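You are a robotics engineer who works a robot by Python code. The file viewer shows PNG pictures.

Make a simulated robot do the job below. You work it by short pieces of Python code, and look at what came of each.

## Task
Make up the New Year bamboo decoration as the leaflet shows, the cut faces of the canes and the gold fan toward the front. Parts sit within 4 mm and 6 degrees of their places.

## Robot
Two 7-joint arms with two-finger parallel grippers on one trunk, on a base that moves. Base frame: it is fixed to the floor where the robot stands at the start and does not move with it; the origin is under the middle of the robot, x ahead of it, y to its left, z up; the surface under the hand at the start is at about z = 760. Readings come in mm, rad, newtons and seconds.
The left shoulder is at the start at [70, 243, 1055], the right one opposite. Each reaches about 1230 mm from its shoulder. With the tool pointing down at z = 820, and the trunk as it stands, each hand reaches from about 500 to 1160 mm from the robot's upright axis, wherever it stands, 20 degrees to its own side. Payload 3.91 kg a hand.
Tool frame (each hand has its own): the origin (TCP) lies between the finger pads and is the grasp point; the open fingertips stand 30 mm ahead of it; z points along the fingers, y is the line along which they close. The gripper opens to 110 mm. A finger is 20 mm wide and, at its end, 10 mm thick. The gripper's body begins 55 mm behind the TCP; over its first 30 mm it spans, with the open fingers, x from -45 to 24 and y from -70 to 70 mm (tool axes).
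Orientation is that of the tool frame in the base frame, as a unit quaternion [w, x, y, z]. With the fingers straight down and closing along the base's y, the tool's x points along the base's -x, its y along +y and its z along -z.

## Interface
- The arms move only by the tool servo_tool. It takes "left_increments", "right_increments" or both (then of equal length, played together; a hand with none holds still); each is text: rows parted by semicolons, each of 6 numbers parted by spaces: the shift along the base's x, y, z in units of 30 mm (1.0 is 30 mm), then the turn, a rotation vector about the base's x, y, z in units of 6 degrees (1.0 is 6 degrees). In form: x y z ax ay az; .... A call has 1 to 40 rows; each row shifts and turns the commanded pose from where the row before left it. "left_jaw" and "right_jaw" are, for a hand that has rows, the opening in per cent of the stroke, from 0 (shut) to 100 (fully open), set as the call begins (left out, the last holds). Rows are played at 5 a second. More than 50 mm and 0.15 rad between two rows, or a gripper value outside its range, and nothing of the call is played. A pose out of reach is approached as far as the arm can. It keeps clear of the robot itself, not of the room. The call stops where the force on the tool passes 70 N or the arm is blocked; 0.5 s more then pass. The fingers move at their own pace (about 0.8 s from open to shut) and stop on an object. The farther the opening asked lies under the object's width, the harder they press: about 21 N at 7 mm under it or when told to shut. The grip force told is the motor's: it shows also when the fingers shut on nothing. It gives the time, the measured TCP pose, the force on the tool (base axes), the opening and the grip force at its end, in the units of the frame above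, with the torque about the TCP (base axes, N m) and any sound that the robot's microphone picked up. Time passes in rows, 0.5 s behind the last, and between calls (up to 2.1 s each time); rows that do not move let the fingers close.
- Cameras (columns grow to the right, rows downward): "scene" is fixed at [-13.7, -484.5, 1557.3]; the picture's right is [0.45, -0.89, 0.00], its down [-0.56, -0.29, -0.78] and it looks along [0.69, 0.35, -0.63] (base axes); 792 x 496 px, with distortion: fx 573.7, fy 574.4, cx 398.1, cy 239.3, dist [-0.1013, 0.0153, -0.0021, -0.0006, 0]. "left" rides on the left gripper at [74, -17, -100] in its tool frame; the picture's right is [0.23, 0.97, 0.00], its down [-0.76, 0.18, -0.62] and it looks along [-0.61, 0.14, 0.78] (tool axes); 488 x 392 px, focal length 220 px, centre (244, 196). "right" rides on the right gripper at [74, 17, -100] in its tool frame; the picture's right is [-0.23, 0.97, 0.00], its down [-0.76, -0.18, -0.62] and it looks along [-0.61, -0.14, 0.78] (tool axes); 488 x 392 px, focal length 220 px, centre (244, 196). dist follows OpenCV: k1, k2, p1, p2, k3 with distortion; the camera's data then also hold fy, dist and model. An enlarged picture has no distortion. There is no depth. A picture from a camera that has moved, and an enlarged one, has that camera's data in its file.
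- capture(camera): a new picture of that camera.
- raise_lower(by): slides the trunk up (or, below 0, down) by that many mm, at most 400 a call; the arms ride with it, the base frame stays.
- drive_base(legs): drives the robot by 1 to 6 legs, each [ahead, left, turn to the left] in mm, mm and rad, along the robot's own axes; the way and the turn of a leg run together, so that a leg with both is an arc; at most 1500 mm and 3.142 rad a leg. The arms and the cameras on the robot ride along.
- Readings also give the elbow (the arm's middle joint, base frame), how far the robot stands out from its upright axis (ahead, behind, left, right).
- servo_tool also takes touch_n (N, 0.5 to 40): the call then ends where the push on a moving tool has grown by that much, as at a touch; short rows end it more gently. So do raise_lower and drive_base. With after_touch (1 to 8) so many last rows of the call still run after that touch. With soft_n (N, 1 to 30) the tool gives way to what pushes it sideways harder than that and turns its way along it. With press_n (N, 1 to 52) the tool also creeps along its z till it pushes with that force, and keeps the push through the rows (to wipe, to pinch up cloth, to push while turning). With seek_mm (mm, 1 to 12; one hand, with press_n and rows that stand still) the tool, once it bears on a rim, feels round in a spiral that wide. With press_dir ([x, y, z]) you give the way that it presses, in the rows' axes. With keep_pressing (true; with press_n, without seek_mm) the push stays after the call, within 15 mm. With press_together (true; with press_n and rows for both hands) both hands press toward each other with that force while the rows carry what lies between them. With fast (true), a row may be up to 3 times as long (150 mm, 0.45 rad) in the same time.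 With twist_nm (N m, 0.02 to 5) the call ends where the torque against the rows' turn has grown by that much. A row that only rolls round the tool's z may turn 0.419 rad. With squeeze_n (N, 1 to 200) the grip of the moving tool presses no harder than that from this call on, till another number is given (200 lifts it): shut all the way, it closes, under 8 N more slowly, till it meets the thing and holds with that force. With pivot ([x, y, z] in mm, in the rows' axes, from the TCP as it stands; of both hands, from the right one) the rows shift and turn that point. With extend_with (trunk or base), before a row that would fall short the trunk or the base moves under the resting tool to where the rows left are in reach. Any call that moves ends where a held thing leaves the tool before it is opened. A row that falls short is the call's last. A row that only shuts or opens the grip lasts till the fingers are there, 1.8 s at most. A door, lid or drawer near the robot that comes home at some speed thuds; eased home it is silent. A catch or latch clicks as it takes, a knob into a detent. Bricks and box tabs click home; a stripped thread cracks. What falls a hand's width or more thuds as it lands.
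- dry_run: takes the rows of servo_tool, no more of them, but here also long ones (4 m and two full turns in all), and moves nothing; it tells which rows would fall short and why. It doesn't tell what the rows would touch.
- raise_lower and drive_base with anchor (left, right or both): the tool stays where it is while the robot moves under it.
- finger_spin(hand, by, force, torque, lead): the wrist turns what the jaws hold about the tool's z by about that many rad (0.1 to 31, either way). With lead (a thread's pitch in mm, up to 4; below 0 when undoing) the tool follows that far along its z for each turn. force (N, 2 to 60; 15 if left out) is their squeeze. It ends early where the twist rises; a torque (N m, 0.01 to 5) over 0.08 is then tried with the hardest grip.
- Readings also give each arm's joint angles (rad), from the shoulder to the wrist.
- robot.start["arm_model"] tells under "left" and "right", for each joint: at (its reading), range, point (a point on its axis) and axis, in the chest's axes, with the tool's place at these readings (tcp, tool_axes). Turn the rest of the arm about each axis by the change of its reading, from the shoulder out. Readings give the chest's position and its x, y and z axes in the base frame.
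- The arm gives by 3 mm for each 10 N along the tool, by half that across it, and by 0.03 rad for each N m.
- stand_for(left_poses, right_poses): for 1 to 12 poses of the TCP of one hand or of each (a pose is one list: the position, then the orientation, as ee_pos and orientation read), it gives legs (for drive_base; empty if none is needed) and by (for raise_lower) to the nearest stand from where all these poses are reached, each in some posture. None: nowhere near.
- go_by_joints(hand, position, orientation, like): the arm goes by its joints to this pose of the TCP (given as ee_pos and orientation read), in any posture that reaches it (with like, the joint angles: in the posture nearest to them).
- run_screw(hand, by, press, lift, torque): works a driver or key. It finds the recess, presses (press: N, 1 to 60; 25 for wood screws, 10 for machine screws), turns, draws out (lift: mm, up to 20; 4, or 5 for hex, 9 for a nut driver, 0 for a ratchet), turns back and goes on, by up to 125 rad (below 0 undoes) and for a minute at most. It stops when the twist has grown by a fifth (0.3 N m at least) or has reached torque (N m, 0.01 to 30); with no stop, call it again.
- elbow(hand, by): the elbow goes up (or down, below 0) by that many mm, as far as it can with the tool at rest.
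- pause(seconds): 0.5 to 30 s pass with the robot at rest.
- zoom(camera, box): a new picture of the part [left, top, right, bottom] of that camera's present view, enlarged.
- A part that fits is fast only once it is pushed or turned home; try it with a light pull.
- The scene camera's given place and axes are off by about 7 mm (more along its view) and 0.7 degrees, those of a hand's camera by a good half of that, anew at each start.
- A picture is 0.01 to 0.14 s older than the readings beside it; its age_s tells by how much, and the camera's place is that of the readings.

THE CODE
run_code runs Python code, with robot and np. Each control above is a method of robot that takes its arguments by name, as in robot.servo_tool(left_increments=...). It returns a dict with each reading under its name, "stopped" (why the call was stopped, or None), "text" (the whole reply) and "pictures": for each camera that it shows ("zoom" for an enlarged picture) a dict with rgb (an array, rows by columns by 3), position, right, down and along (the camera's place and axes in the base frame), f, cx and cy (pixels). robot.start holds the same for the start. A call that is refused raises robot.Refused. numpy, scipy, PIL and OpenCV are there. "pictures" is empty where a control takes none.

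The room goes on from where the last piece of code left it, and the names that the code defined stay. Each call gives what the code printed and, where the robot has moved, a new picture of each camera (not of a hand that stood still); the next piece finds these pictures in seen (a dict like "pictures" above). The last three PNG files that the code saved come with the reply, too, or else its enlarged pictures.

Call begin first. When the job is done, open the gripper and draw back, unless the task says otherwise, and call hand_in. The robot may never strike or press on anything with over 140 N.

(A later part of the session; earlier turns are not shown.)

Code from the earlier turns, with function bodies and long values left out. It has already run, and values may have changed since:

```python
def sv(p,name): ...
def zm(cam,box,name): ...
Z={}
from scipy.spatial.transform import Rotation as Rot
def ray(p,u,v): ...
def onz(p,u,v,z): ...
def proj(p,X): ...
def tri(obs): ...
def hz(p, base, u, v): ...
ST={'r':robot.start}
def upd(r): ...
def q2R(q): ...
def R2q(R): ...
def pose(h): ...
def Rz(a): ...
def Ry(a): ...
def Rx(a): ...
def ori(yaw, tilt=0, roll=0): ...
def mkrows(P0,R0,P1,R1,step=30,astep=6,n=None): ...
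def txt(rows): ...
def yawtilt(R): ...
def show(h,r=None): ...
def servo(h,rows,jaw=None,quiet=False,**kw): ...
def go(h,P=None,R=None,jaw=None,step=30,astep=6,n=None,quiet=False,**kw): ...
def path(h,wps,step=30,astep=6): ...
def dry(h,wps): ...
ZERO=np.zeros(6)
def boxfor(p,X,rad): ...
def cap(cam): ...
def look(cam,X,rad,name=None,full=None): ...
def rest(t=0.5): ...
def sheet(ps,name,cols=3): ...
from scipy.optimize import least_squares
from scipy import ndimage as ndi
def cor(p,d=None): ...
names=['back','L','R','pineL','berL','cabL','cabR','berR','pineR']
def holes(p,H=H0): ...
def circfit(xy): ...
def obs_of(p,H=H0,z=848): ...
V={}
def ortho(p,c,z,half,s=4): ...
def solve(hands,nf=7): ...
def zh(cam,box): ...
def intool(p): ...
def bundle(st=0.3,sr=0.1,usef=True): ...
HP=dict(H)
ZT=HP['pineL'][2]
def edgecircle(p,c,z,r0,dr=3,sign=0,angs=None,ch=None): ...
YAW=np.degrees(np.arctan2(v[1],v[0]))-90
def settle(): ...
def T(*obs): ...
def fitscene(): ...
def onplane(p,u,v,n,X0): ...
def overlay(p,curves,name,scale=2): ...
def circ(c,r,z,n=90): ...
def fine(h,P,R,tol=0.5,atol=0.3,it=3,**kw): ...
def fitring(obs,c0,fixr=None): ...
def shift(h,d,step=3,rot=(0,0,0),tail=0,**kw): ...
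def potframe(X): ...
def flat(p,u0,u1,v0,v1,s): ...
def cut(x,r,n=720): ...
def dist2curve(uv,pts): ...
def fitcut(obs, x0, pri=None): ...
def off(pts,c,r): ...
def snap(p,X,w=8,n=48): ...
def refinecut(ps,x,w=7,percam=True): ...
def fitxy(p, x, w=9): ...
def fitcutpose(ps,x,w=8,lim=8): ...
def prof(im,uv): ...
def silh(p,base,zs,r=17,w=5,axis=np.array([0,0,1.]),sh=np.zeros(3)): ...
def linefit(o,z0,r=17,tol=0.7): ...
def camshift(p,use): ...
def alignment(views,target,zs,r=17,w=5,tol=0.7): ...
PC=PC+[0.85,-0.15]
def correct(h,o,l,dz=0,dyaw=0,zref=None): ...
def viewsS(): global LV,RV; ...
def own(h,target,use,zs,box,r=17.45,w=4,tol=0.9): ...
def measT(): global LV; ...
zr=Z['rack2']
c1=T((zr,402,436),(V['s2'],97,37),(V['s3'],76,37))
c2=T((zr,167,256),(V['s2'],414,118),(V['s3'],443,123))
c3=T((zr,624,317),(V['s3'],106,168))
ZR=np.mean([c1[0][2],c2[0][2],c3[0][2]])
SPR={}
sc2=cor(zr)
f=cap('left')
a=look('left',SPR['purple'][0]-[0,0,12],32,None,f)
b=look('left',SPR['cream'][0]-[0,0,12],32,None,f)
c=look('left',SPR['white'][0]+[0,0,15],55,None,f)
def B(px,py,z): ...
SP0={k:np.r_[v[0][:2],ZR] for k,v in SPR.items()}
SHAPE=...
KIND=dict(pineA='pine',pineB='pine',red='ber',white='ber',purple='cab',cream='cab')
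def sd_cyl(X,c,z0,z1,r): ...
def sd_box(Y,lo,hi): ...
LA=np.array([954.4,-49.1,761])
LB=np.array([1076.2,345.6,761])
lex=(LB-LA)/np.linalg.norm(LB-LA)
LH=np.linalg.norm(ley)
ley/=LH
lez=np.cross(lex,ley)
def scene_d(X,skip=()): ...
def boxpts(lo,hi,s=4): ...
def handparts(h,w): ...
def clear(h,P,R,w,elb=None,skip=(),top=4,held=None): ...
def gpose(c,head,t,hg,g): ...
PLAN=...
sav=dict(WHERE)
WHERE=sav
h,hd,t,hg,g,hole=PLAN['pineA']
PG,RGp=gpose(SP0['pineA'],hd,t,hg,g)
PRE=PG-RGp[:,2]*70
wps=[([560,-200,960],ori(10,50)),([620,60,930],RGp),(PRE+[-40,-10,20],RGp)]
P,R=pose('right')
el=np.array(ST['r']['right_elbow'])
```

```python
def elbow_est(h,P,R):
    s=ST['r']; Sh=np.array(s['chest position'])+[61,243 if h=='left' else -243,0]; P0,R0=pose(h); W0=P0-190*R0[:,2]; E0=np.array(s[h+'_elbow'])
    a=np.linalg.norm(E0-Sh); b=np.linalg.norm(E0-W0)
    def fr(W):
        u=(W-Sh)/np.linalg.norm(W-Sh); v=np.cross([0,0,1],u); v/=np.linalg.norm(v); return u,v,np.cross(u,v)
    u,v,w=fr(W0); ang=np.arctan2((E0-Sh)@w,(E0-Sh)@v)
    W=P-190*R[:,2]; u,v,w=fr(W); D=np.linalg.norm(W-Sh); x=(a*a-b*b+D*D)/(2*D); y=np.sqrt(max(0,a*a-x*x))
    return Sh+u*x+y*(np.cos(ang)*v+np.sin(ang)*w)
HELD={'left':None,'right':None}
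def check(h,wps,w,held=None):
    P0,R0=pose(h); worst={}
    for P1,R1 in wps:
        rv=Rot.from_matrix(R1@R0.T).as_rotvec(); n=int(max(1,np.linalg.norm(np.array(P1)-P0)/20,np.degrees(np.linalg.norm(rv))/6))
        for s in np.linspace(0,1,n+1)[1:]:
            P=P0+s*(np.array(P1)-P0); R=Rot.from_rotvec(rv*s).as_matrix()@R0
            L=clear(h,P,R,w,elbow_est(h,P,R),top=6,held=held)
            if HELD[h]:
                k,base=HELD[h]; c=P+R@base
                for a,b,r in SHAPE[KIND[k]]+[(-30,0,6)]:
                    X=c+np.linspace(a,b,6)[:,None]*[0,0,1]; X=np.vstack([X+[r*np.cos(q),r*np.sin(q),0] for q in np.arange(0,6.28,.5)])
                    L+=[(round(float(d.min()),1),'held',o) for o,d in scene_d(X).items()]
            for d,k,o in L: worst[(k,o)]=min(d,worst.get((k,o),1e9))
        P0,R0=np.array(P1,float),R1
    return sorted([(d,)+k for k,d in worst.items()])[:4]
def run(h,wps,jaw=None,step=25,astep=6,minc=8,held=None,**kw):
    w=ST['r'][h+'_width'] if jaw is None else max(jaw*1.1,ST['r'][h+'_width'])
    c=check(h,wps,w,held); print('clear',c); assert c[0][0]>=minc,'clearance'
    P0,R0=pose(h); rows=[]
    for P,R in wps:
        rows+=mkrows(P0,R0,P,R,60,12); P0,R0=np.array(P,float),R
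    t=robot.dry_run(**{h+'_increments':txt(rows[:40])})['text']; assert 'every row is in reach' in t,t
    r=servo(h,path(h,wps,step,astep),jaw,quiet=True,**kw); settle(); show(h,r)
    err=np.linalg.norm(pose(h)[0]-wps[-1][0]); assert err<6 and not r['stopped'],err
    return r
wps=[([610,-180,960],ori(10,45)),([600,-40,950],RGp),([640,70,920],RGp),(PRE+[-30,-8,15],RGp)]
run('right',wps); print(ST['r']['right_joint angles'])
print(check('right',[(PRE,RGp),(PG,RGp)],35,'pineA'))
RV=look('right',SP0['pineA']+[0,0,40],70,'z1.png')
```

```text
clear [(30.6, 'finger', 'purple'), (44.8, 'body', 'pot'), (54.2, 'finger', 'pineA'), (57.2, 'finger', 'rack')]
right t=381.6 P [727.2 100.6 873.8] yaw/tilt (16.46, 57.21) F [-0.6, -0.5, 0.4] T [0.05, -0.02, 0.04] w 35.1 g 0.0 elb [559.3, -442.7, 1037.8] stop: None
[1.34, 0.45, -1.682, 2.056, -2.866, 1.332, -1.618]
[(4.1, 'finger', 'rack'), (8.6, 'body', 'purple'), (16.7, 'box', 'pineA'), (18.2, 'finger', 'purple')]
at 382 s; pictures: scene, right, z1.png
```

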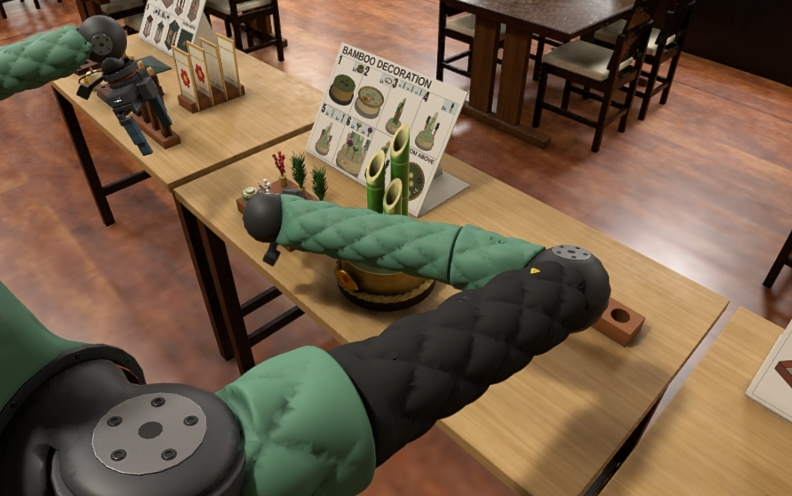

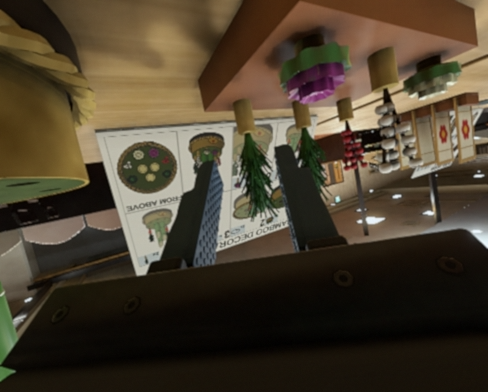

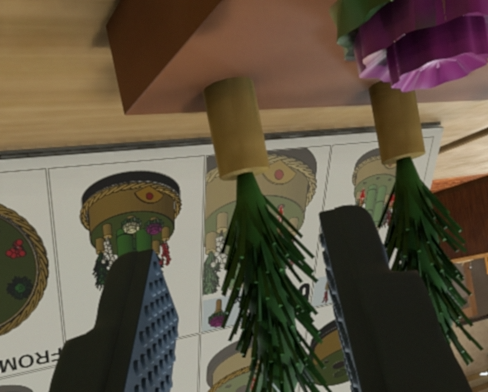

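```python
def locate(k,views,zs=None,w=3):
    c=WHERE[k]; N=[];Bv=[]
    zs=np.arange(c[2]+4,c[2]+24,1.5) if zs is None else zs
    for p in views:
        n,o=silh(p,c,zs,9,w); ok=abs(o[:,2]-9)<0.7
        if ok.sum()<3: print('  few'); continue
        m=np.median(o[ok,1]); print('  n',np.round(n[:2],2).tolist(),'off %.2f r %.2f'%(m,np.median(o[ok,2])),ok.sum()); N.append(n[:2]); Bv.append(m)
    N=np.vstack([N,np.eye(2)*0.3]); X=np.linalg.lstsq(N,np.r_[Bv,0,0],rcond=None)[0]; print(k,'shift',X); return c+np.r_[X,0]
cA=locate('pineA',[RV,Z['rack2'],V['s3'],V['s1']])
LV=look('left',SP0['pineA']+[0,0,20],40,'z2.png'); cA=locate('pineA',[RV,Z['rack2'],V['s3'],LV])
WHERE['pineA']=SP0['pineA']=cA
PG,RGp=gpose(cA,hd,t,hg,g); PRE=PG-RGp[:,2]*45
run('right',[(PRE,RGp)],step=10,held='pineA')
RV=look('right',cA+[0,0,20],40,'z1.png'); n,o=silh(RV,cA,np.arange(797,820,1.5),9,3); print(n,np.median(o,0)); print(ST['r']['right_joint angles'])
```

```text
n [-0.21, 0.98] off -0.10 r 8.84 12
  n [-0.59, 0.81] off 0.06 r 8.97 10
  n [0.47, 0.89] off -0.73 r 8.80 13
  n [0.33, 0.94] off -0.45 r 9.07 11
pineA shift [-0.6 -0.3]
  n [-0.21, 0.98] off -0.10 r 8.84 12
  n [-0.59, 0.81] off 0.06 r 8.97 10
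  n [0.47, 0.89] off -0.73 r 8.80 13
  n [0.88, 0.48] off 0.54 r 9.02 4
pineA shift [ 0.1 -0.2]
clear [(18.3, 'finger', 'purple'), (23.0, 'body', 'pot'), (28.6, 'finger', 'rack'), (43.0, 'body', 'purple')]
right t=384.4 P [779.1 114.6 846.9] yaw/tilt (15.79, 57.05) F [-0.1, -0.2, -0.1] T [-0.02, -0.02, 0.0] w 35.1 g 0.2 elb [564.1, -422.1, 1030.8] stop: None
[-0.2  1.   0. ] [808.2  -1.1   8.9]
[1.33, 0.408, -1.698, 1.913, -2.873, 1.241, -1.625]
at 384 s; pictures: scene, right, z2.png, z1.png
```

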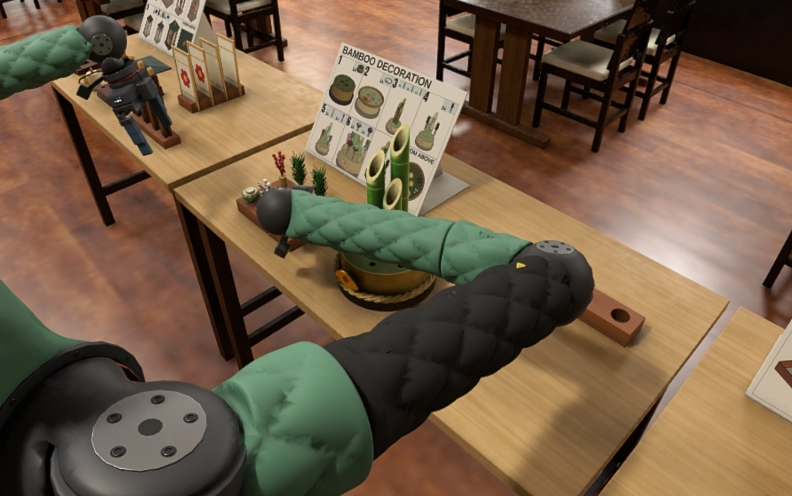

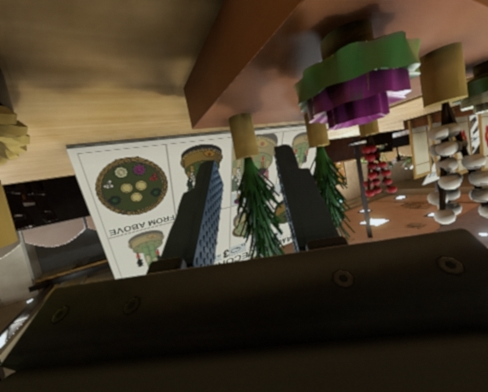

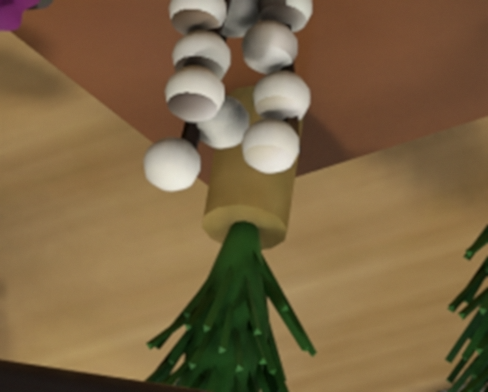

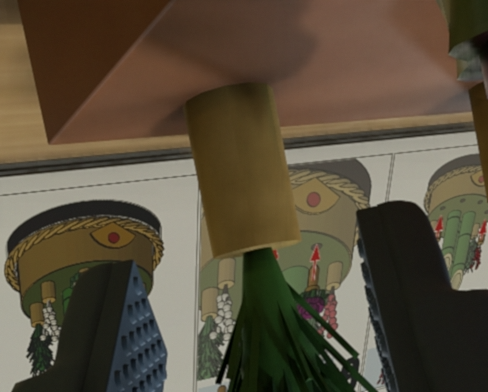

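```python
P,R=pose('right'); d=PG+n*np.median(o[:,1])-P; print(d)
r=shift('right',d,step=3,touch_n=3); settle(); show('right')
RV=look('right',cA+[0,0,20],40,'z1.png'); n,o=silh(RV,cA,np.arange(797,820,1.5),9,3); P,R=pose('right')
print('collar in tool',R.T@(cA+n*np.median(o[:,1])+[0,0,hg]-P), np.median(o,0))
LV=look('left',cA+[0,0,20],50,'z2.png')
```

```text
[ 35.5   9.5 -25.1]
right t=388.4 P [814.7 123.5 821. ] yaw/tilt (15.79, 57.05) F [-0.5, 0.0, 1.0] T [0.0, -0.01, 0.01] w 35.1 g 0.1 elb [575.0, -407.0, 1041.6] stop: None
right t=389.4 P [814.6 123.5 821.1] yaw/tilt (15.79, 57.05) F [0.5, -0.3, 0.6] T [-0.01, 0.02, 0.0] w 35.1 g 0.0 elb [575.0, -407.0, 1041.6] stop: None
collar in tool [-0.6  1.1 17.8] [808.2  -0.6   9. ]
at 389 s; pictures: scene, right, z1.png, z2.png
```

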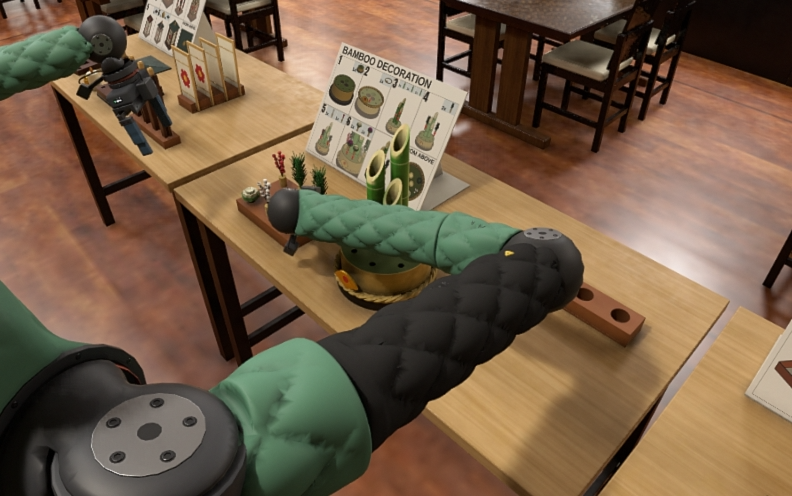

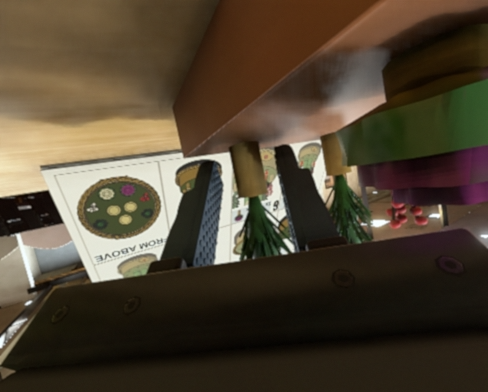

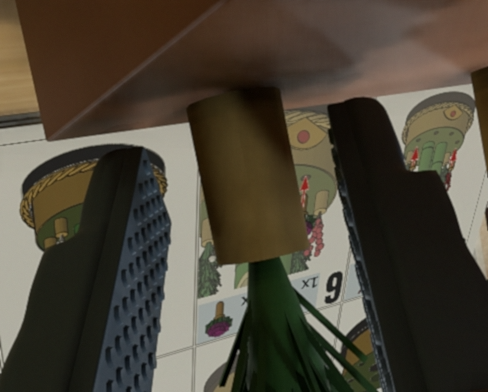

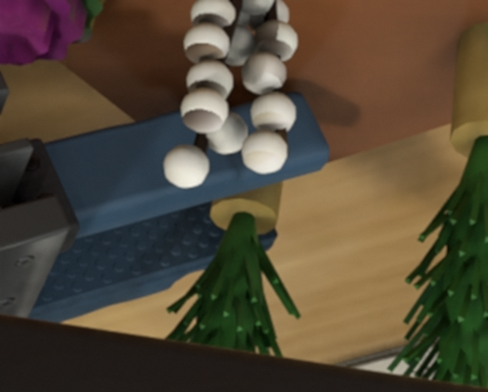

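```python
shift('right',R[:,1]*1.0+[0,0,0.3],tail=2)
servo('right',[ZERO]*6,jaw=0); settle(); show('right')
GP=pose('right'); RV0=zh('right',[205,95,295,215])
r=shift('right',[0,0,36],step=2.5,touch_n=5); assert not r['stopped']
r=shift('right',[0,0,45],step=10); settle(); show('right')
RV1=zh('right',[205,95,295,215]); sheet([RV0,RV1],'z1.png',2)
LV=look('left',cA+[0,0,81+10],60,'z2.png')
```

```text
right t=390.1 P [814.9 123.2 820.9] yaw/tilt (15.79, 57.05) F [0.5, -0.2, -0.3] T [-0.01, 0.01, -0.01] w 35.1 g 0.1 elb [575.6, -403.6, 1041.9] stop: None
right t=391.9 P [815.  123.6 821.3] yaw/tilt (15.9, 56.95) F [-0.4, -1.6, -0.2] T [0.0, 0.0, 0.02] w 16.7 g 21.3 elb [576.2, -405.3, 1041.4] stop: None
right t=392.9 P [815.  123.6 821.3] yaw/tilt (15.9, 56.95) F [-0.1, 0.5, 0.5] T [0.0, 0.0, -0.02] w 16.7 g 21.1 elb [576.2, -405.3, 1041.4] stop: None
right t=396.4 P [814.  125.8 857.5] yaw/tilt (15.9, 56.95) F [-0.2, -0.2, -0.8] T [-0.03, 0.0, -0.02] w 16.7 g 21.1 elb [579.0, -407.8, 1063.1] stop: None
right t=397.9 P [814.9 124.6 903. ] yaw/tilt (15.9, 56.95) F [0.4, 0.1, 0.3] T [-0.01, -0.01, -0.01] w 16.7 g 21.1 elb [580.3, -410.5, 1092.8] stop: None
right t=398.9 P [814.7 125.5 903.5] yaw/tilt (15.9, 56.95) F [0.0, -0.1, 0.1] T [-0.01, 0.0, -0.04] w 16.7 g 21.2 elb [582.8, -409.6, 1087.9] stop: None
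at 399 s; pictures: scene, right, z1.png, z2.png
```

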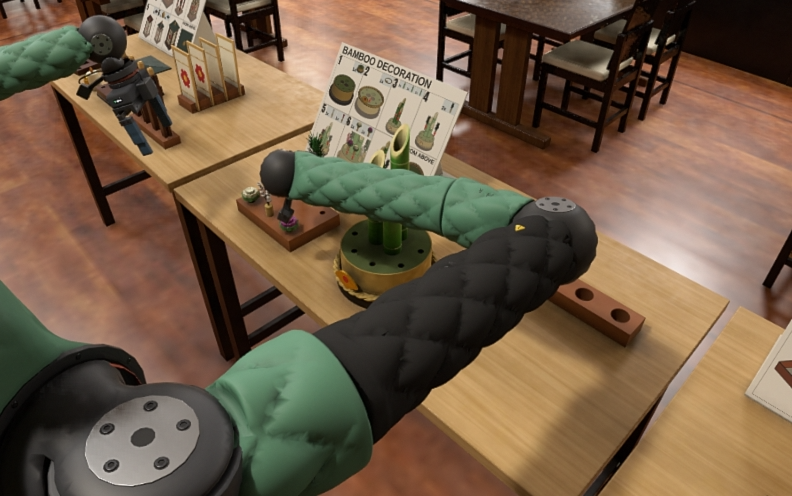

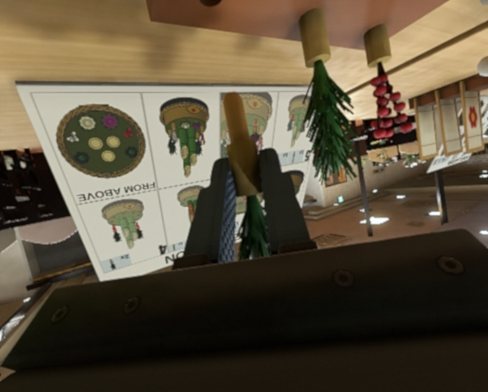

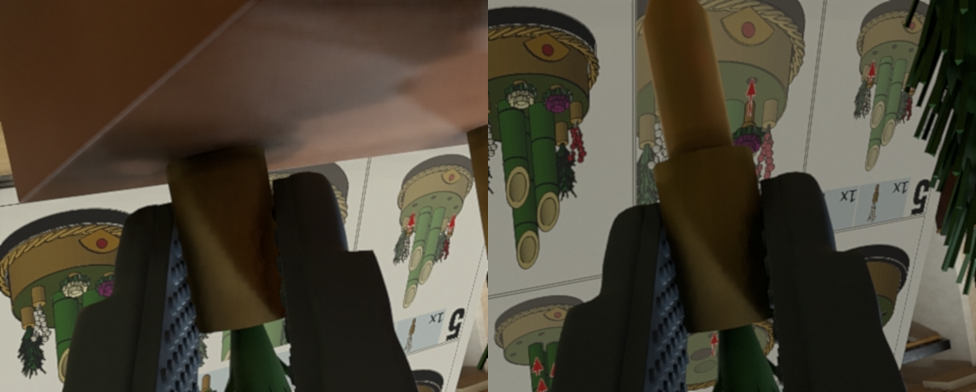

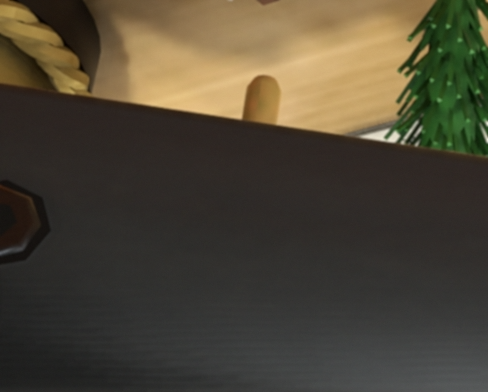

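```python
base=GP[1].T@(cA-GP[0]); base[1]=0; print(base); HELD['right']=('pineA',base); WHERE['pineA']=None
tgt=HP['pineR']; PH=tgt+[0,0,33]-RGp@base; print(PH)
wps=[([700,90,925],RGp),([620,-10,930],RGp),([625,-150,930],RGp),(PH+[-40,-35,15],RGp),(PH+[0,0,8],RGp),(PH,RGp)]
run('right',wps,step=15,minc=2.5)
RV=zh('right',[170,20,330,190])
P,R=pose('right'); b=P+R@base
overlay(RV,[circ(HP[k],6.1,ZT,24) for k in ('pineR','berR','cabR')]+[circ(PC,90,ZT,200),circ(b,9,b[2],30),circ(b,6,b[2]-23,24)],'z1.png',2)
Z['g']=zm('scene',[370,190,470,290],'z2.png')
```

```text
[15.6  0.  28. ]
[ 737.9 -153.   906.1]
clear [(3.0, 'held', 'pot'), (14.1, 'finger', 'caneR'), (15.8, 'held', 'caneR'), (21.0, 'finger', 'caneback')]
right t=408.4 P [ 738.9 -153.3  906.1] yaw/tilt (15.9, 56.95) F [0.3, -0.8, -0.1] T [0.0, 0.0, 0.01] w 16.7 g 21.0 elb [414.6, -660.4, 1116.1] stop: None
at 408 s; pictures: scene, right, z1.png, z2.png
```

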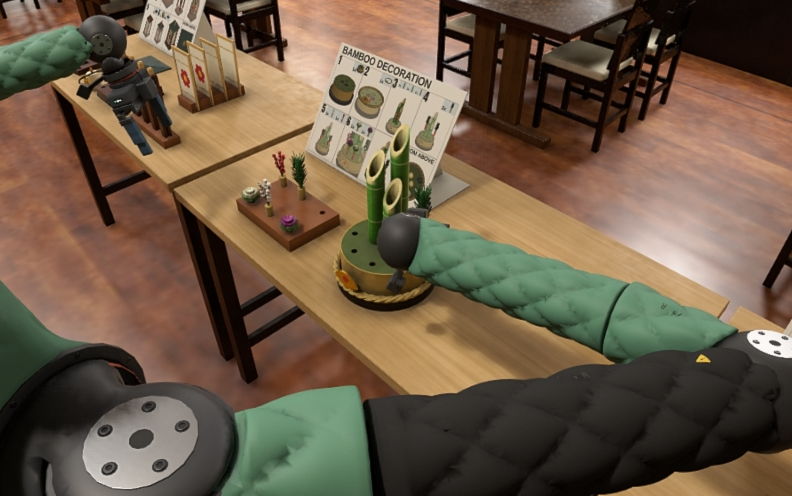

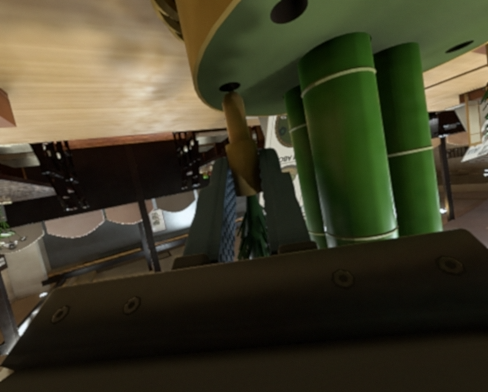

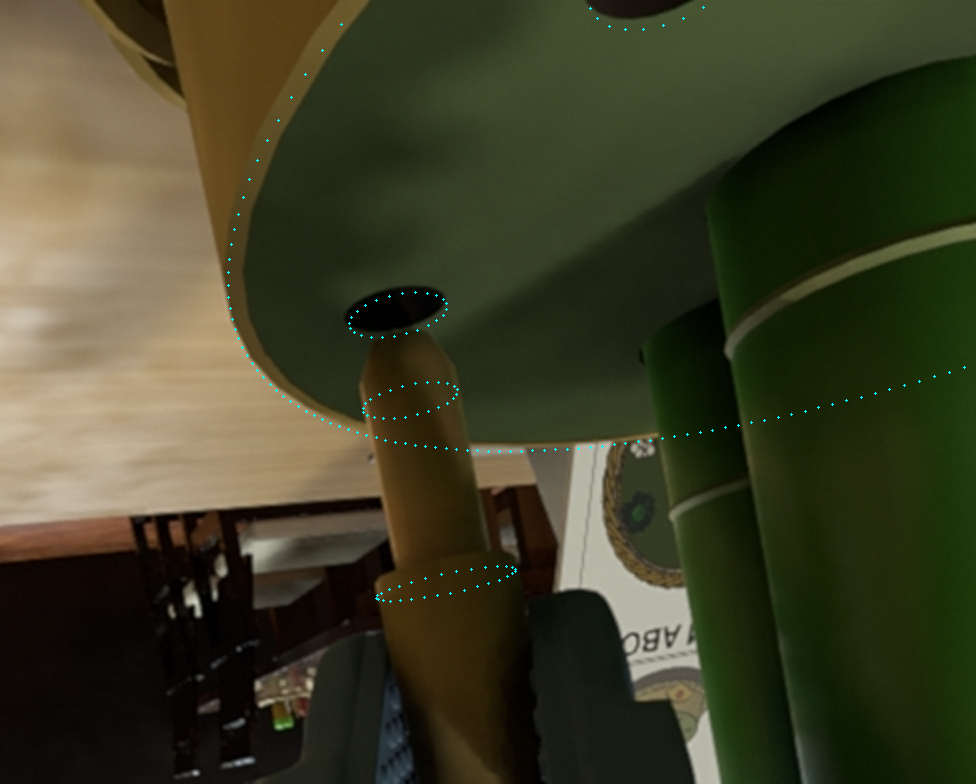

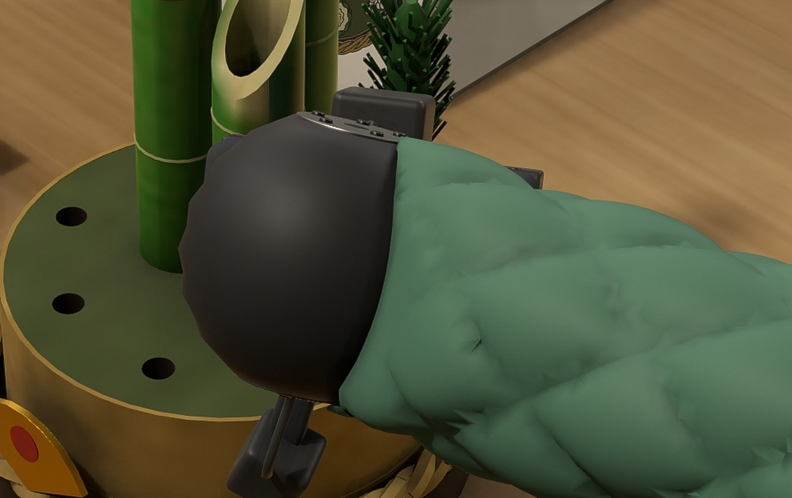

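```python
def holeray(h,nm,f):
    p=look(h,HP[nm],16,None,f); pc=cor(p); X=circ(HP[nm],6.1,ZT,360); uv=proj(pc,X)
    im=ndi.gaussian_filter(np.asarray(p['rgb']).astype(float)[...,1],1.0)
    # template search for the dark ellipse, then edge snap
    c=uv.mean(0); inner=c+(uv[::10]-c)*0.75; outer=c+(uv[::10]-c)*1.3; best=None; rad=int(3.0*p['f']/np.linalg.norm(HP[nm]-pc['position']))
    for du in range(-rad,rad+1):
        for dv in range(-rad,rad+1):
            a=ndi.map_coordinates(im,[inner[:,1]+dv,inner[:,0]+du],order=0,mode='nearest'); b=ndi.map_coordinates(im,[outer[:,1]+dv,outer[:,0]+du],order=0,mode='nearest')
            s=np.mean(np.log(b+5)-np.log(a+5))
            if best is None or s>best[0]: best=(s,du,dv)
    dd=np.array(best[1:],float); pts=[]
    for i in range(0,360,6):
        t=uv[(i+1)%360]-uv[i-1]; t/=np.linalg.norm(t); nn=np.array([-t[1],t[0]]); nn*=np.sign(nn@(uv[i]-c)); s=np.arange(-4,4.01,.25); q=uv[i]+dd+s[:,None]*nn
        if q.min()<1 or q[:,0].max()>im.shape[1]-2 or q[:,1].max()>im.shape[0]-2: continue
        g_=np.gradient(ndi.map_coordinates(im,[q[:,1],q[:,0]],order=3)); pts.append(q[np.argmax(g_)])
    s=least_squares(lambda q:dist2curve(uv+q,np.array(pts)),dd,loss='cauchy',f_scale=0.5)
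    cc=proj(pc,HP[nm])+s.x; return ray(pc,*cc)[1],round(best[0],2),round(float(np.median(abs(s.fun))),2),pc['position']
def campose(h,use):
    f=cap(h); A=np.eye(3)*0.02; b=np.zeros(3); L=[]
    for nm in use:
        d,sc_,e,o=holeray(h,nm,f); M=np.eye(3)-np.outer(d,d); A+=M; b+=M@(HP[nm]-o); L.append((nm,M,o,sc_,e))
    sh=np.linalg.solve(A,b); print('campose',np.round(sh,2).tolist(),[(nm,round(float(np.linalg.norm(M@(HP[nm]-o-sh))),2),sc_,e) for nm,M,o,sc_,e in L]); return sh
def pinpos(h,name=None):
    k,base=HELD[h]; P,R=pose(h); b=P+R@base; p=look(h,b-[0,0,8],26)
    n,o=silh(p,b,np.arange(b[2]-21,b[2]-4,1.),6,2.5); m=np.median(o,0); sl=np.polyfit(o[:,0],o[:,1],1)[0]
    n2,o2=silh(p,b,np.arange(b[2]+1,b[2]+5,0.5),9,2.5); m2=np.median(o2,0)
    print('pin off %.2f r %.2f slope %.1f; collar off %.2f r %.2f'%(m[1],m[2],np.degrees(sl),m2[1],m2[2]))
    if name: overlay(p,[circ(b+n*m[1],9,b[2],30),circ(b+n*m[1],6,b[2]-23,24)]+[circ(HP[q],6.1,ZT,24) for q in names[3:]],name,2)
    return b+n*m[1],n
sh=campose('right',['pineR','berR','cabL'])
b,n=pinpos('right','z1.png'); e=b+sh-tgt; hv=np.array([np.cos(np.radians(hd+YAW)),np.sin(np.radians(hd+YAW)),0]); print('err',e,'along',e@hv,'lat',e@n)
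```

```text
numpy/_core/fromnumeric.py:3860: RuntimeWarning: Mean of empty slice.
  return _methods._mean(a, axis=axis, dtype=dtype,
campose [-0.56, -0.23, 1.11] [('pineR', 0.09, np.float64(1.92), 0.76), ('berR', 0.93, np.float64(1.38), 2.24), ('cabL', 0.85, np.float64(0.0), nan)]
pin off 0.45 r 6.05 slope -0.2; collar off 0.32 r 9.07
err [ 0.3 -0.2 34.1] along 0.24834051690207756 lat -0.2717843052217911
at 408 s; pictures: z1.png
```

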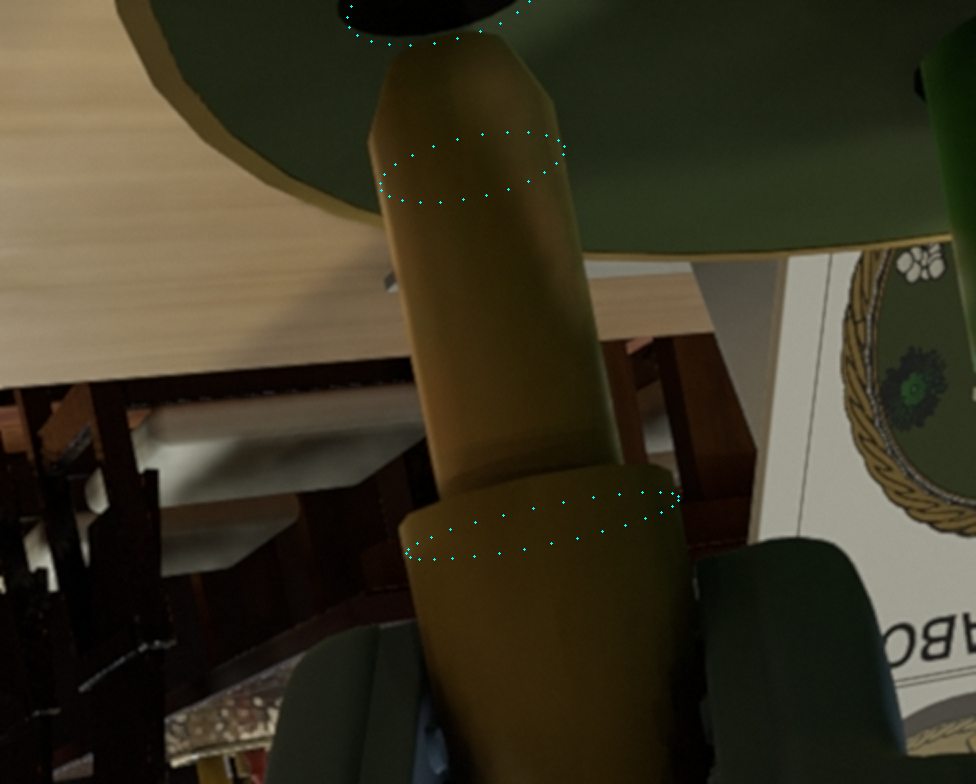

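```python
shift('right',hv*0.5+n*0.3,tail=2)
r=shift('right',[0,0,-16],step=1,touch_n=4); settle(); show('right')
RV=zh('right',[190,60,310,200]); sv(RV,'z1.png')
if not r['stopped']:
    r=shift('right',[0,0,-20],step=1,touch_n=4); settle(); show('right')
    P,R=pose('right'); print('base z',(P+R@base)[2])
    RV=zh('right',[190,90,310,220]); sv(RV,'z2.png')
```

```text
right t=409.0 P [ 738.9 -153.3  906.1] yaw/tilt (15.9, 56.95) F [-0.5, -0.1, -1.3] T [0.0, 0.01, 0.03] w 16.7 g 21.2 elb [414.6, -660.4, 1116.1] stop: None
right t=412.7 P [ 737.7 -152.1  891. ] yaw/tilt (15.85, 56.93) F [-0.6, -1.6, 0.7] T [-0.1, 0.02, -0.03] w 16.7 g 20.7 elb [417.3, -659.6, 1108.8] stop: None
right t=413.7 P [ 737.7 -152.1  890.8] yaw/tilt (15.85, 56.93) F [0.4, -1.8, 0.3] T [-0.08, 0.03, -0.02] w 16.7 g 21.1 elb [417.3, -659.6, 1108.8] stop: None
right t=415.0 P [ 737.9 -153.2  888.7] yaw/tilt (15.94, 56.91) F [-1.6, 0.8, -0.2] T [0.01, 0.08, 0.03] w 16.7 g 21.0 elb [414.6, -656.2, 1109.3] stop: stopped in row 4 (right hand): the force on the tool changed by as much as was asked; the commanded pose now lies on the row's line, as far along as the tool got
right t=416.0 P [ 737.9 -153.3  888.8] yaw/tilt (16.09, 56.91) F [-2.0, 1.0, -0.7] T [0.02, 0.07, 0.02] w 16.7 g 21.0 elb [414.6, -656.2, 1109.3] stop: None
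base z 860.4462616369057
at 416 s; pictures: scene, right, z1.png, z2.png
```

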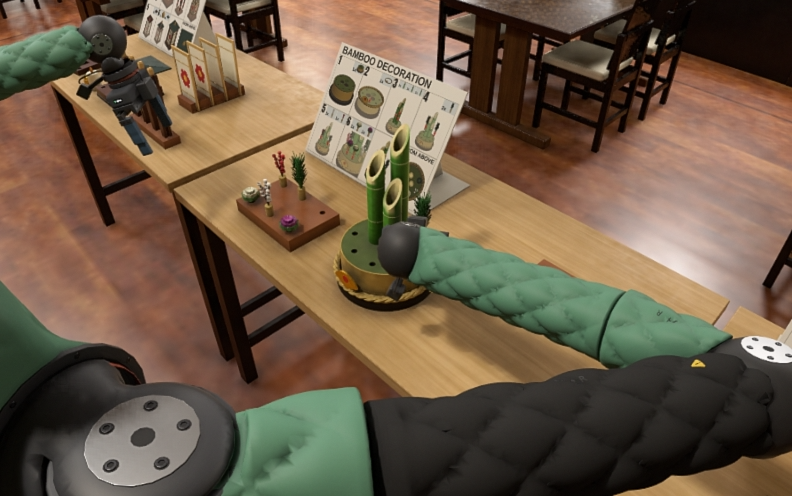

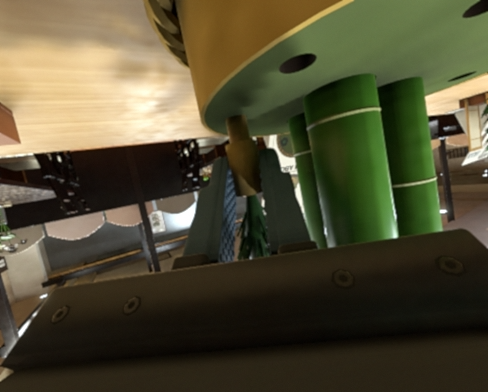

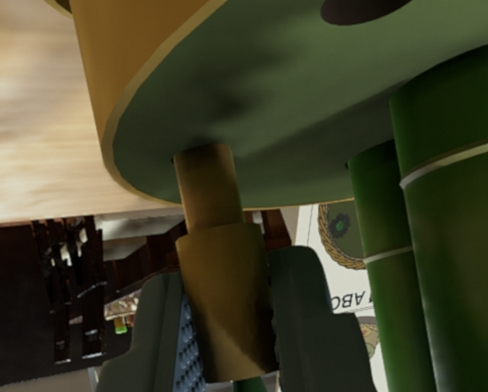

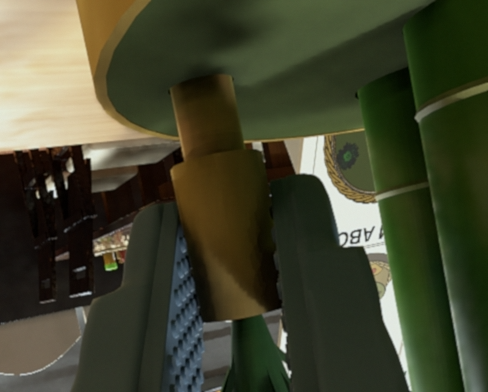

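```python
def insert(h,maxd,fz=6,st=2.0):
    tot=0
    while tot<maxd:
        F=np.array(ST['r'][h+'_force']); lat=np.clip(F[:2]*0.13,-0.5,0.5)*(np.linalg.norm(F[:2])>1.0)
        s_=st if F[2]<2 else 0.7
        r=servo(h,[np.r_[lat/60,-s_/60,0,0,0]]*2+[ZERO]*3,quiet=True); tot+=s_
        P,R=pose(h); F=np.array(ST['r'][h+'_force']); print('  base z %.1f'%((P+R@HELD[h][1])[2]),P[:2],'F',F)
        if F[2]>fz or np.linalg.norm(F[:2])>8 or r['stopped']: break
insert('right',22)
RV=zh('right',[190,90,310,220]); sv(RV,'z2.png')
```

```text
base z 858.1 [ 737.3 -152.3] F [ 0.1 -0.8 -0.5]
  base z 857.3 [ 737.9 -151.2] F [-0.1 -2.1  0.2]
  base z 853.8 [ 737.3 -151.5] F [-0.3 -2.1 -0.1]
  base z 852.9 [ 737.2 -151.8] F [-0.5  1.1 -0.1]
  base z 850.7 [ 737.7 -152.2] F [ 0.6 -0.8  0.5]
  base z 847.5 [ 738.3 -152.9] F [-0.9  0.1  0.2]
  base z 846.3 [ 737.1 -151.4] F [-2.8 -2.2 -0.1]
  base z 846.2 [ 736.8 -151.6] F [-0.2 -1.1  5.7]
  base z 846.3 [ 736.7 -151.6] F [ 0.  -2.1  8.7]
at 427 s; pictures: scene, right, z2.png
```

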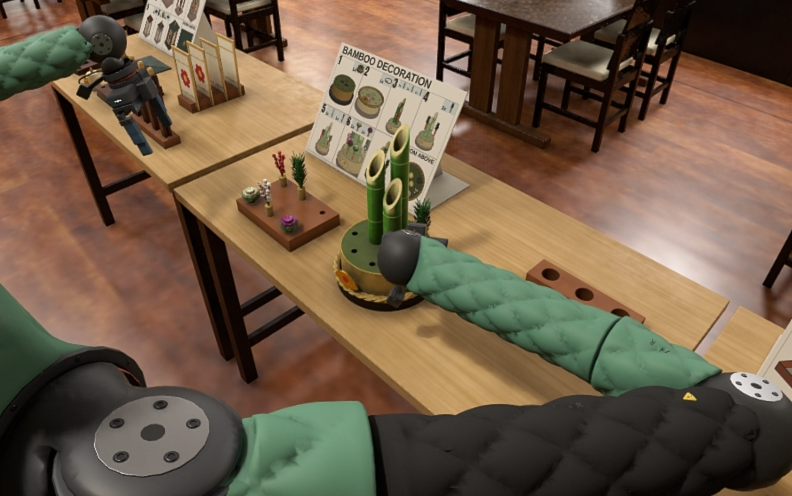

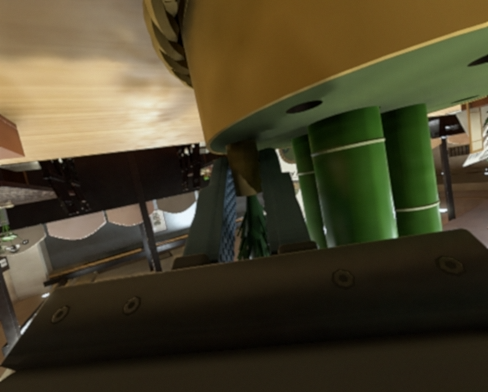

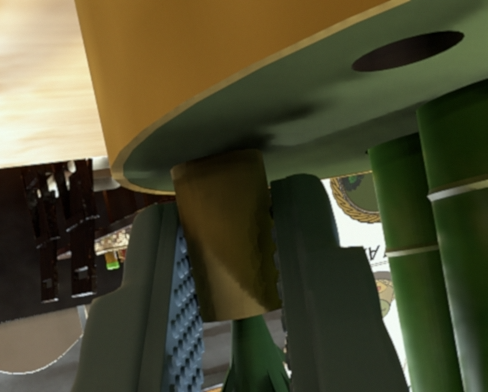

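```python
def release(h,jaw,hole,back=55):
    k=HELD[h][0]; F=ST['r'][h+'_force'][2]
    shift(h,[0,0,min(2.5,max(0,F*0.22))],tail=2,quiet=True)
    servo(h,[ZERO]*5,jaw=jaw,quiet=True); HELD[h]=None; WHERE[k]=HP[hole]
    P,R=pose(h); r=shift(h,-R[:,2]*back,step=3,touch_n=3); settle(); return r
release('right',26,'pineR')
RV=look('right',HP['pineR']+[0,0,35],60,'z1.png')
PLAN['white']=('right',40,55,18,19,'berR')
h,hd,t,hg,g,hole=PLAN['white']; PG,RGp=gpose(SP0['white'],hd,t,hg,g); PRE=PG-RGp[:,2]*45
P,R=pose('right')
run('right',[([630,-165,935],R),([605,-30,940],R),([630,140,915],RGp),(PRE-RGp[:,2]*30,RGp),(PRE,RGp)],jaw=32,held='white')
print(ST['r']['right_joint angles'])
RV=look('right',SP0['white']+[0,0,20],40,'z2.png'); LV=look('left',SP0['white']+[0,0,20],40,'z3.png')
cW=locate('white',[RV,Z['rack2'],V['s3'],V['wh'],LV])
```

```text
right t=433.0 P [ 693.4 -165.7  905.2] yaw/tilt (15.73, 57.02) F [-0.7, 0.0, 0.0] T [-0.01, -0.01, 0.0] w 28.7 g 0.0 elb [376.9, -681.6, 1075.3] stop: None
clear [(14.8, 'finger', 'purple'), (29.3, 'finger', 'rack'), (30.2, 'finger', 'pineA'), (31.9, 'finger', 'caneR')]
right t=440.7 P [720.8 209.9 845.4] yaw/tilt (20.81, 54.92) F [-0.3, -1.2, 0.3] T [0.01, 0.03, -0.02] w 35.6 g 0.0 elb [577.0, -346.3, 1004.9] stop: None
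[1.274, 0.264, -1.66, 1.906, -2.859, 1.318, -1.677]
  n [-0.28, 0.96] off 1.02 r 8.63 13
  n [-0.67, 0.74] off 0.65 r 9.03 13
  n [0.23, 0.97] off 0.15 r 9.00 13
  n [0.21, 0.98] off 0.82 r 8.93 3
  n [0.89, 0.46] off 1.55 r 8.80 13
white shift [0.5 0.8]
at 441 s; pictures: scene, right, z1.png, z2.png, z3.png
```

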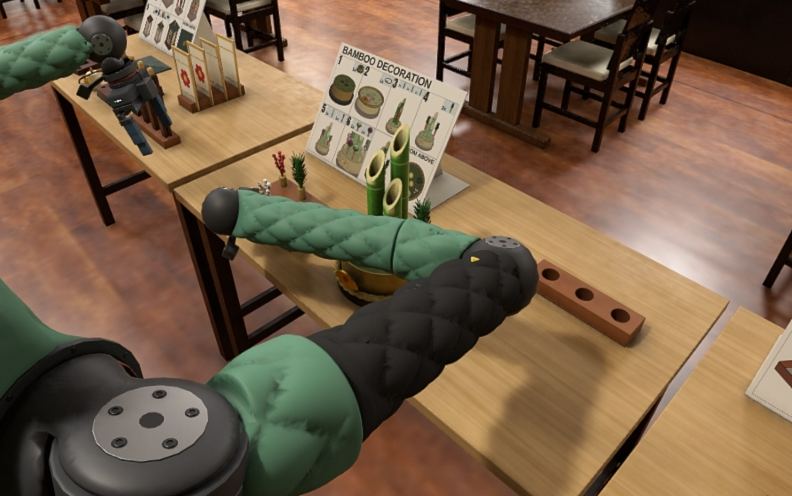

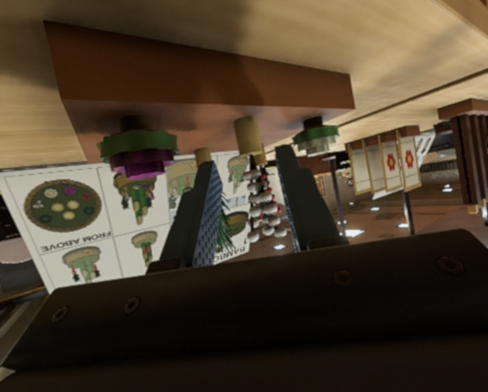

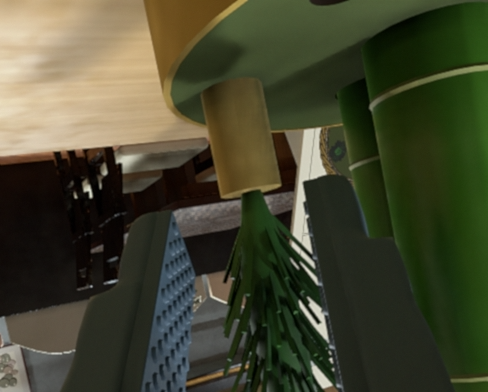

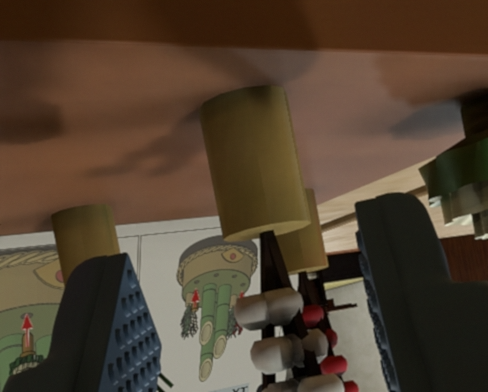

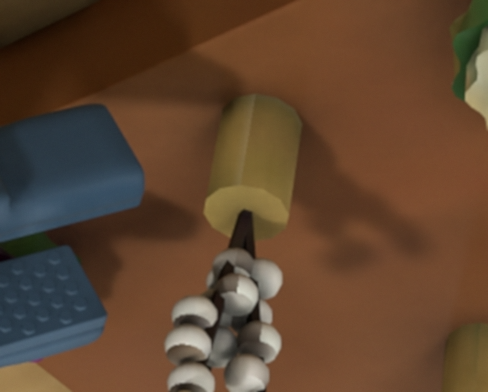

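```python
def movein(k,c):
    h,hd,t,hg,g,hole=PLAN[k]; WHERE[k]=c; PG,R_=gpose(c,hd,t,hg,g)
    p=look(h,c+[0,0,15],35); n,o=silh(p,c,np.arange(c[2]+4,c[2]+22,1.5),9,3); lat=np.median(o[:,1]); P,R=pose(h); d=PG+n*lat-P; print('lat',lat,'d',d); assert abs(lat)<2.5 and np.linalg.norm(d)<60
    r=shift(h,d,step=3,touch_n=3); settle(); assert not r['stopped']
    p=look(h,c+[0,0,15],35,'z1.png'); n,o=silh(p,c,np.arange(c[2]+4,c[2]+22,1.5),9,3); P,R=pose(h)
    it=R.T@(c+n*np.median(o[:,1])+[0,0,hg]-P); print('collar in tool',it,np.median(o,0)); assert abs(it[1])<3
    if abs(it[1])>0.6: shift(h,R[:,1]*it[1],tail=3)
def griplift(k,lift=81,**kw):
    h=PLAN[k][0]; c=WHERE[k]
    servo(h,[ZERO]*6,jaw=0,**kw); settle(); show(h); P,R=pose(h); base=R.T@(c-P); base[1]=0
    box=[205,80,295,215] if h=='right' else [193,80,283,215]
    a=zh(h,box); r=shift(h,[0,0,36],step=2.5,touch_n=6); assert not r['stopped']
    r=shift(h,[0,0,lift-36],step=10); settle(); HELD[h]=(k,base); WHERE[k]=None
    sheet([a,zh(h,box)],'z2.png',2); print('base',base)
movein('white',cW); griplift('white')
```

```text
lat 0.49999999999998757 d [ 32.9  14.4 -23.6]
right t=444.1 P [753.5 224.5 820.6] yaw/tilt (20.81, 54.92) F [-0.7, 0.1, 0.5] T [-0.01, 0.02, 0.01] w 35.6 g 0.1 elb [578.1, -330.3, 991.7] stop: None
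collar in tool [-1.1 -0.  18.6] [805.2   0.5  10.5]
right t=447.1 P [753.5 224.7 821. ] yaw/tilt (21.18, 54.71) F [-0.1, 0.0, -0.7] T [-0.02, 0.01, -0.02] w 16.6 g 20.9 elb [579.7, -331.7, 989.3] stop: None
right t=448.1 P [753.5 224.6 821. ] yaw/tilt (21.18, 54.71) F [-0.5, -0.8, 0.8] T [0.03, 0.01, 0.05] w 16.6 g 21.0 elb [579.7, -331.7, 989.3] stop: None
right t=451.5 P [751.5 223.8 857.8] yaw/tilt (21.18, 54.71) F [1.0, -0.3, -0.2] T [0.0, 0.07, -0.01] w 16.6 g 21.0 elb [583.7, -335.5, 1015.1] stop: None
right t=452.9 P [753.7 224.  903.1] yaw/tilt (21.18, 54.71) F [-0.1, 1.1, 0.1] T [-0.02, -0.02, 0.01] w 16.6 g 20.4 elb [589.0, -336.5, 1041.8] stop: None
base [13.9  0.  28.9]
at 454 s; pictures: scene, right, z1.png, z2.png
```

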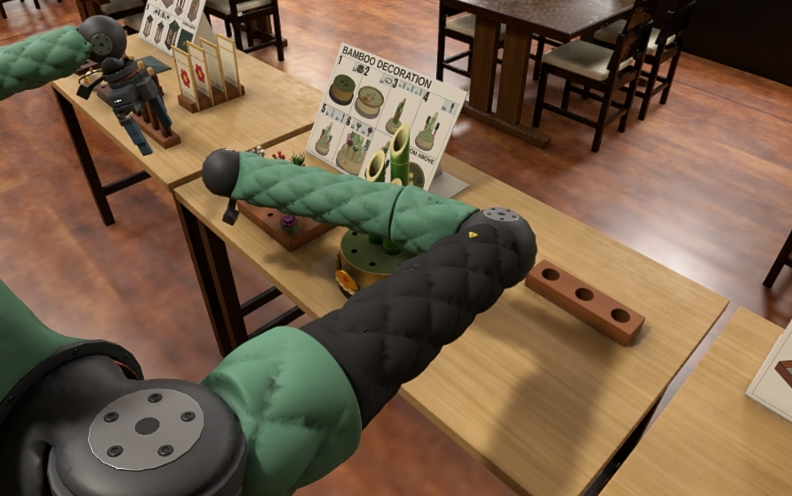

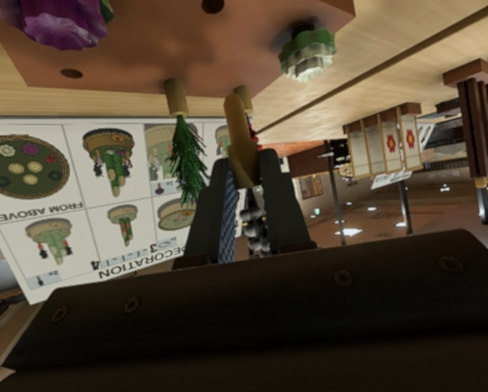

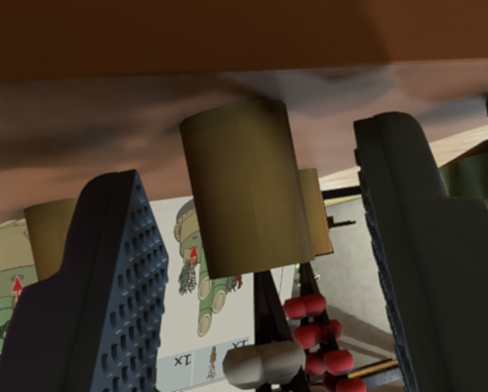

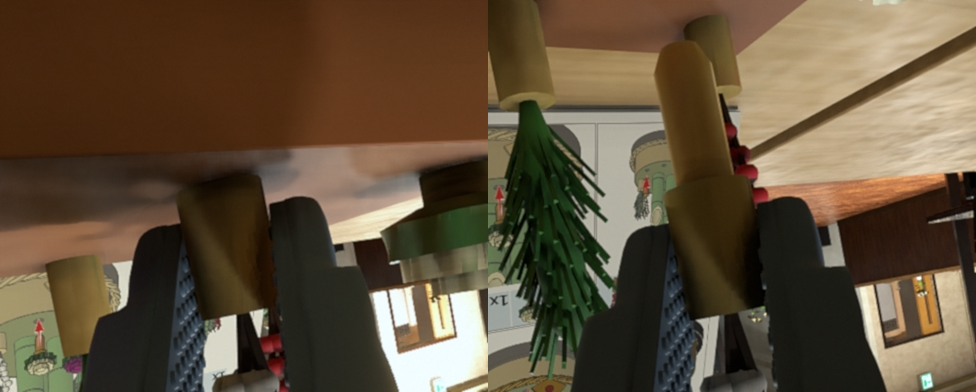

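```python
P,R=pose('right')
run('right',[([650,160,930],R),([605,-30,940],R),([630,-180,940],R),([660,-330,940],R)],step=18)
PLAN['pineB']=('left',-20,58,19,18,'pineL')
h,hd,t,hg,g,hole=PLAN['pineB']; PG,RGp=gpose(SP0['pineB'],hd,t,hg,g); PRE=PG-RGp[:,2]*45
run('left',[([700,350,960],ori(-45,45)),(PRE-RGp[:,2]*70+[0,0,10],RGp),(PRE,RGp)],jaw=32,held='pineB',step=18)
print(ST['r']['left_joint angles'])
LV=look('left',SP0['pineB']+[0,0,20],40,'z3.png')
cB=locate('pineB',[LV,Z['rack2'],V['s1'],V['s2']])
print(check('left',[gpose(cB,hd,t,hg,g)],35,'pineB'))
```

```text
clear [(41.3, 'held', 'pot'), (45.8, 'held', 'purple'), (46.0, 'held', 'fan'), (56.2, 'held', 'rack')]
right t=463.2 P [ 658.3 -329.9  940.2] yaw/tilt (21.23, 54.73) F [0.2, -0.4, -0.8] T [-0.03, 0.02, -0.01] w 16.5 g 20.8 elb [199.2, -769.3, 1133.8] stop: None
clear [(-9.0, 'finger', 'red'), (21.7, 'finger', 'purple'), (28.0, 'finger', 'rack'), (31.2, 'body', 'cream')]
Traceback (most recent call last):
  File "code74", line 5, in <module>
    run('left',[([700,350,960],ori(-45,45)),(PRE-RGp[:,2]*70+[0,0,10],RGp),(PRE,RGp)],jaw=32,held='pineB',step=18)
    ~~~^^^^^^^^^^^^^^^^^^^^^^^^^^^^^^^^^^^^^^^^^^^^^^^^^^^^^^^^^^^^^^^^^^^^^^^^^^^^^^^^^^^^^^^^^^^^^^^^^^^^^^^^^^^
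  File "code64", line 27, in run
    c=check(h,wps,w,held); print('clear',c); assert c[0][0]>=minc,'clearance'
                                                    ^^^^^^^^^^^^^
AssertionError: clearance
at 463 s; pictures: scene, right
```

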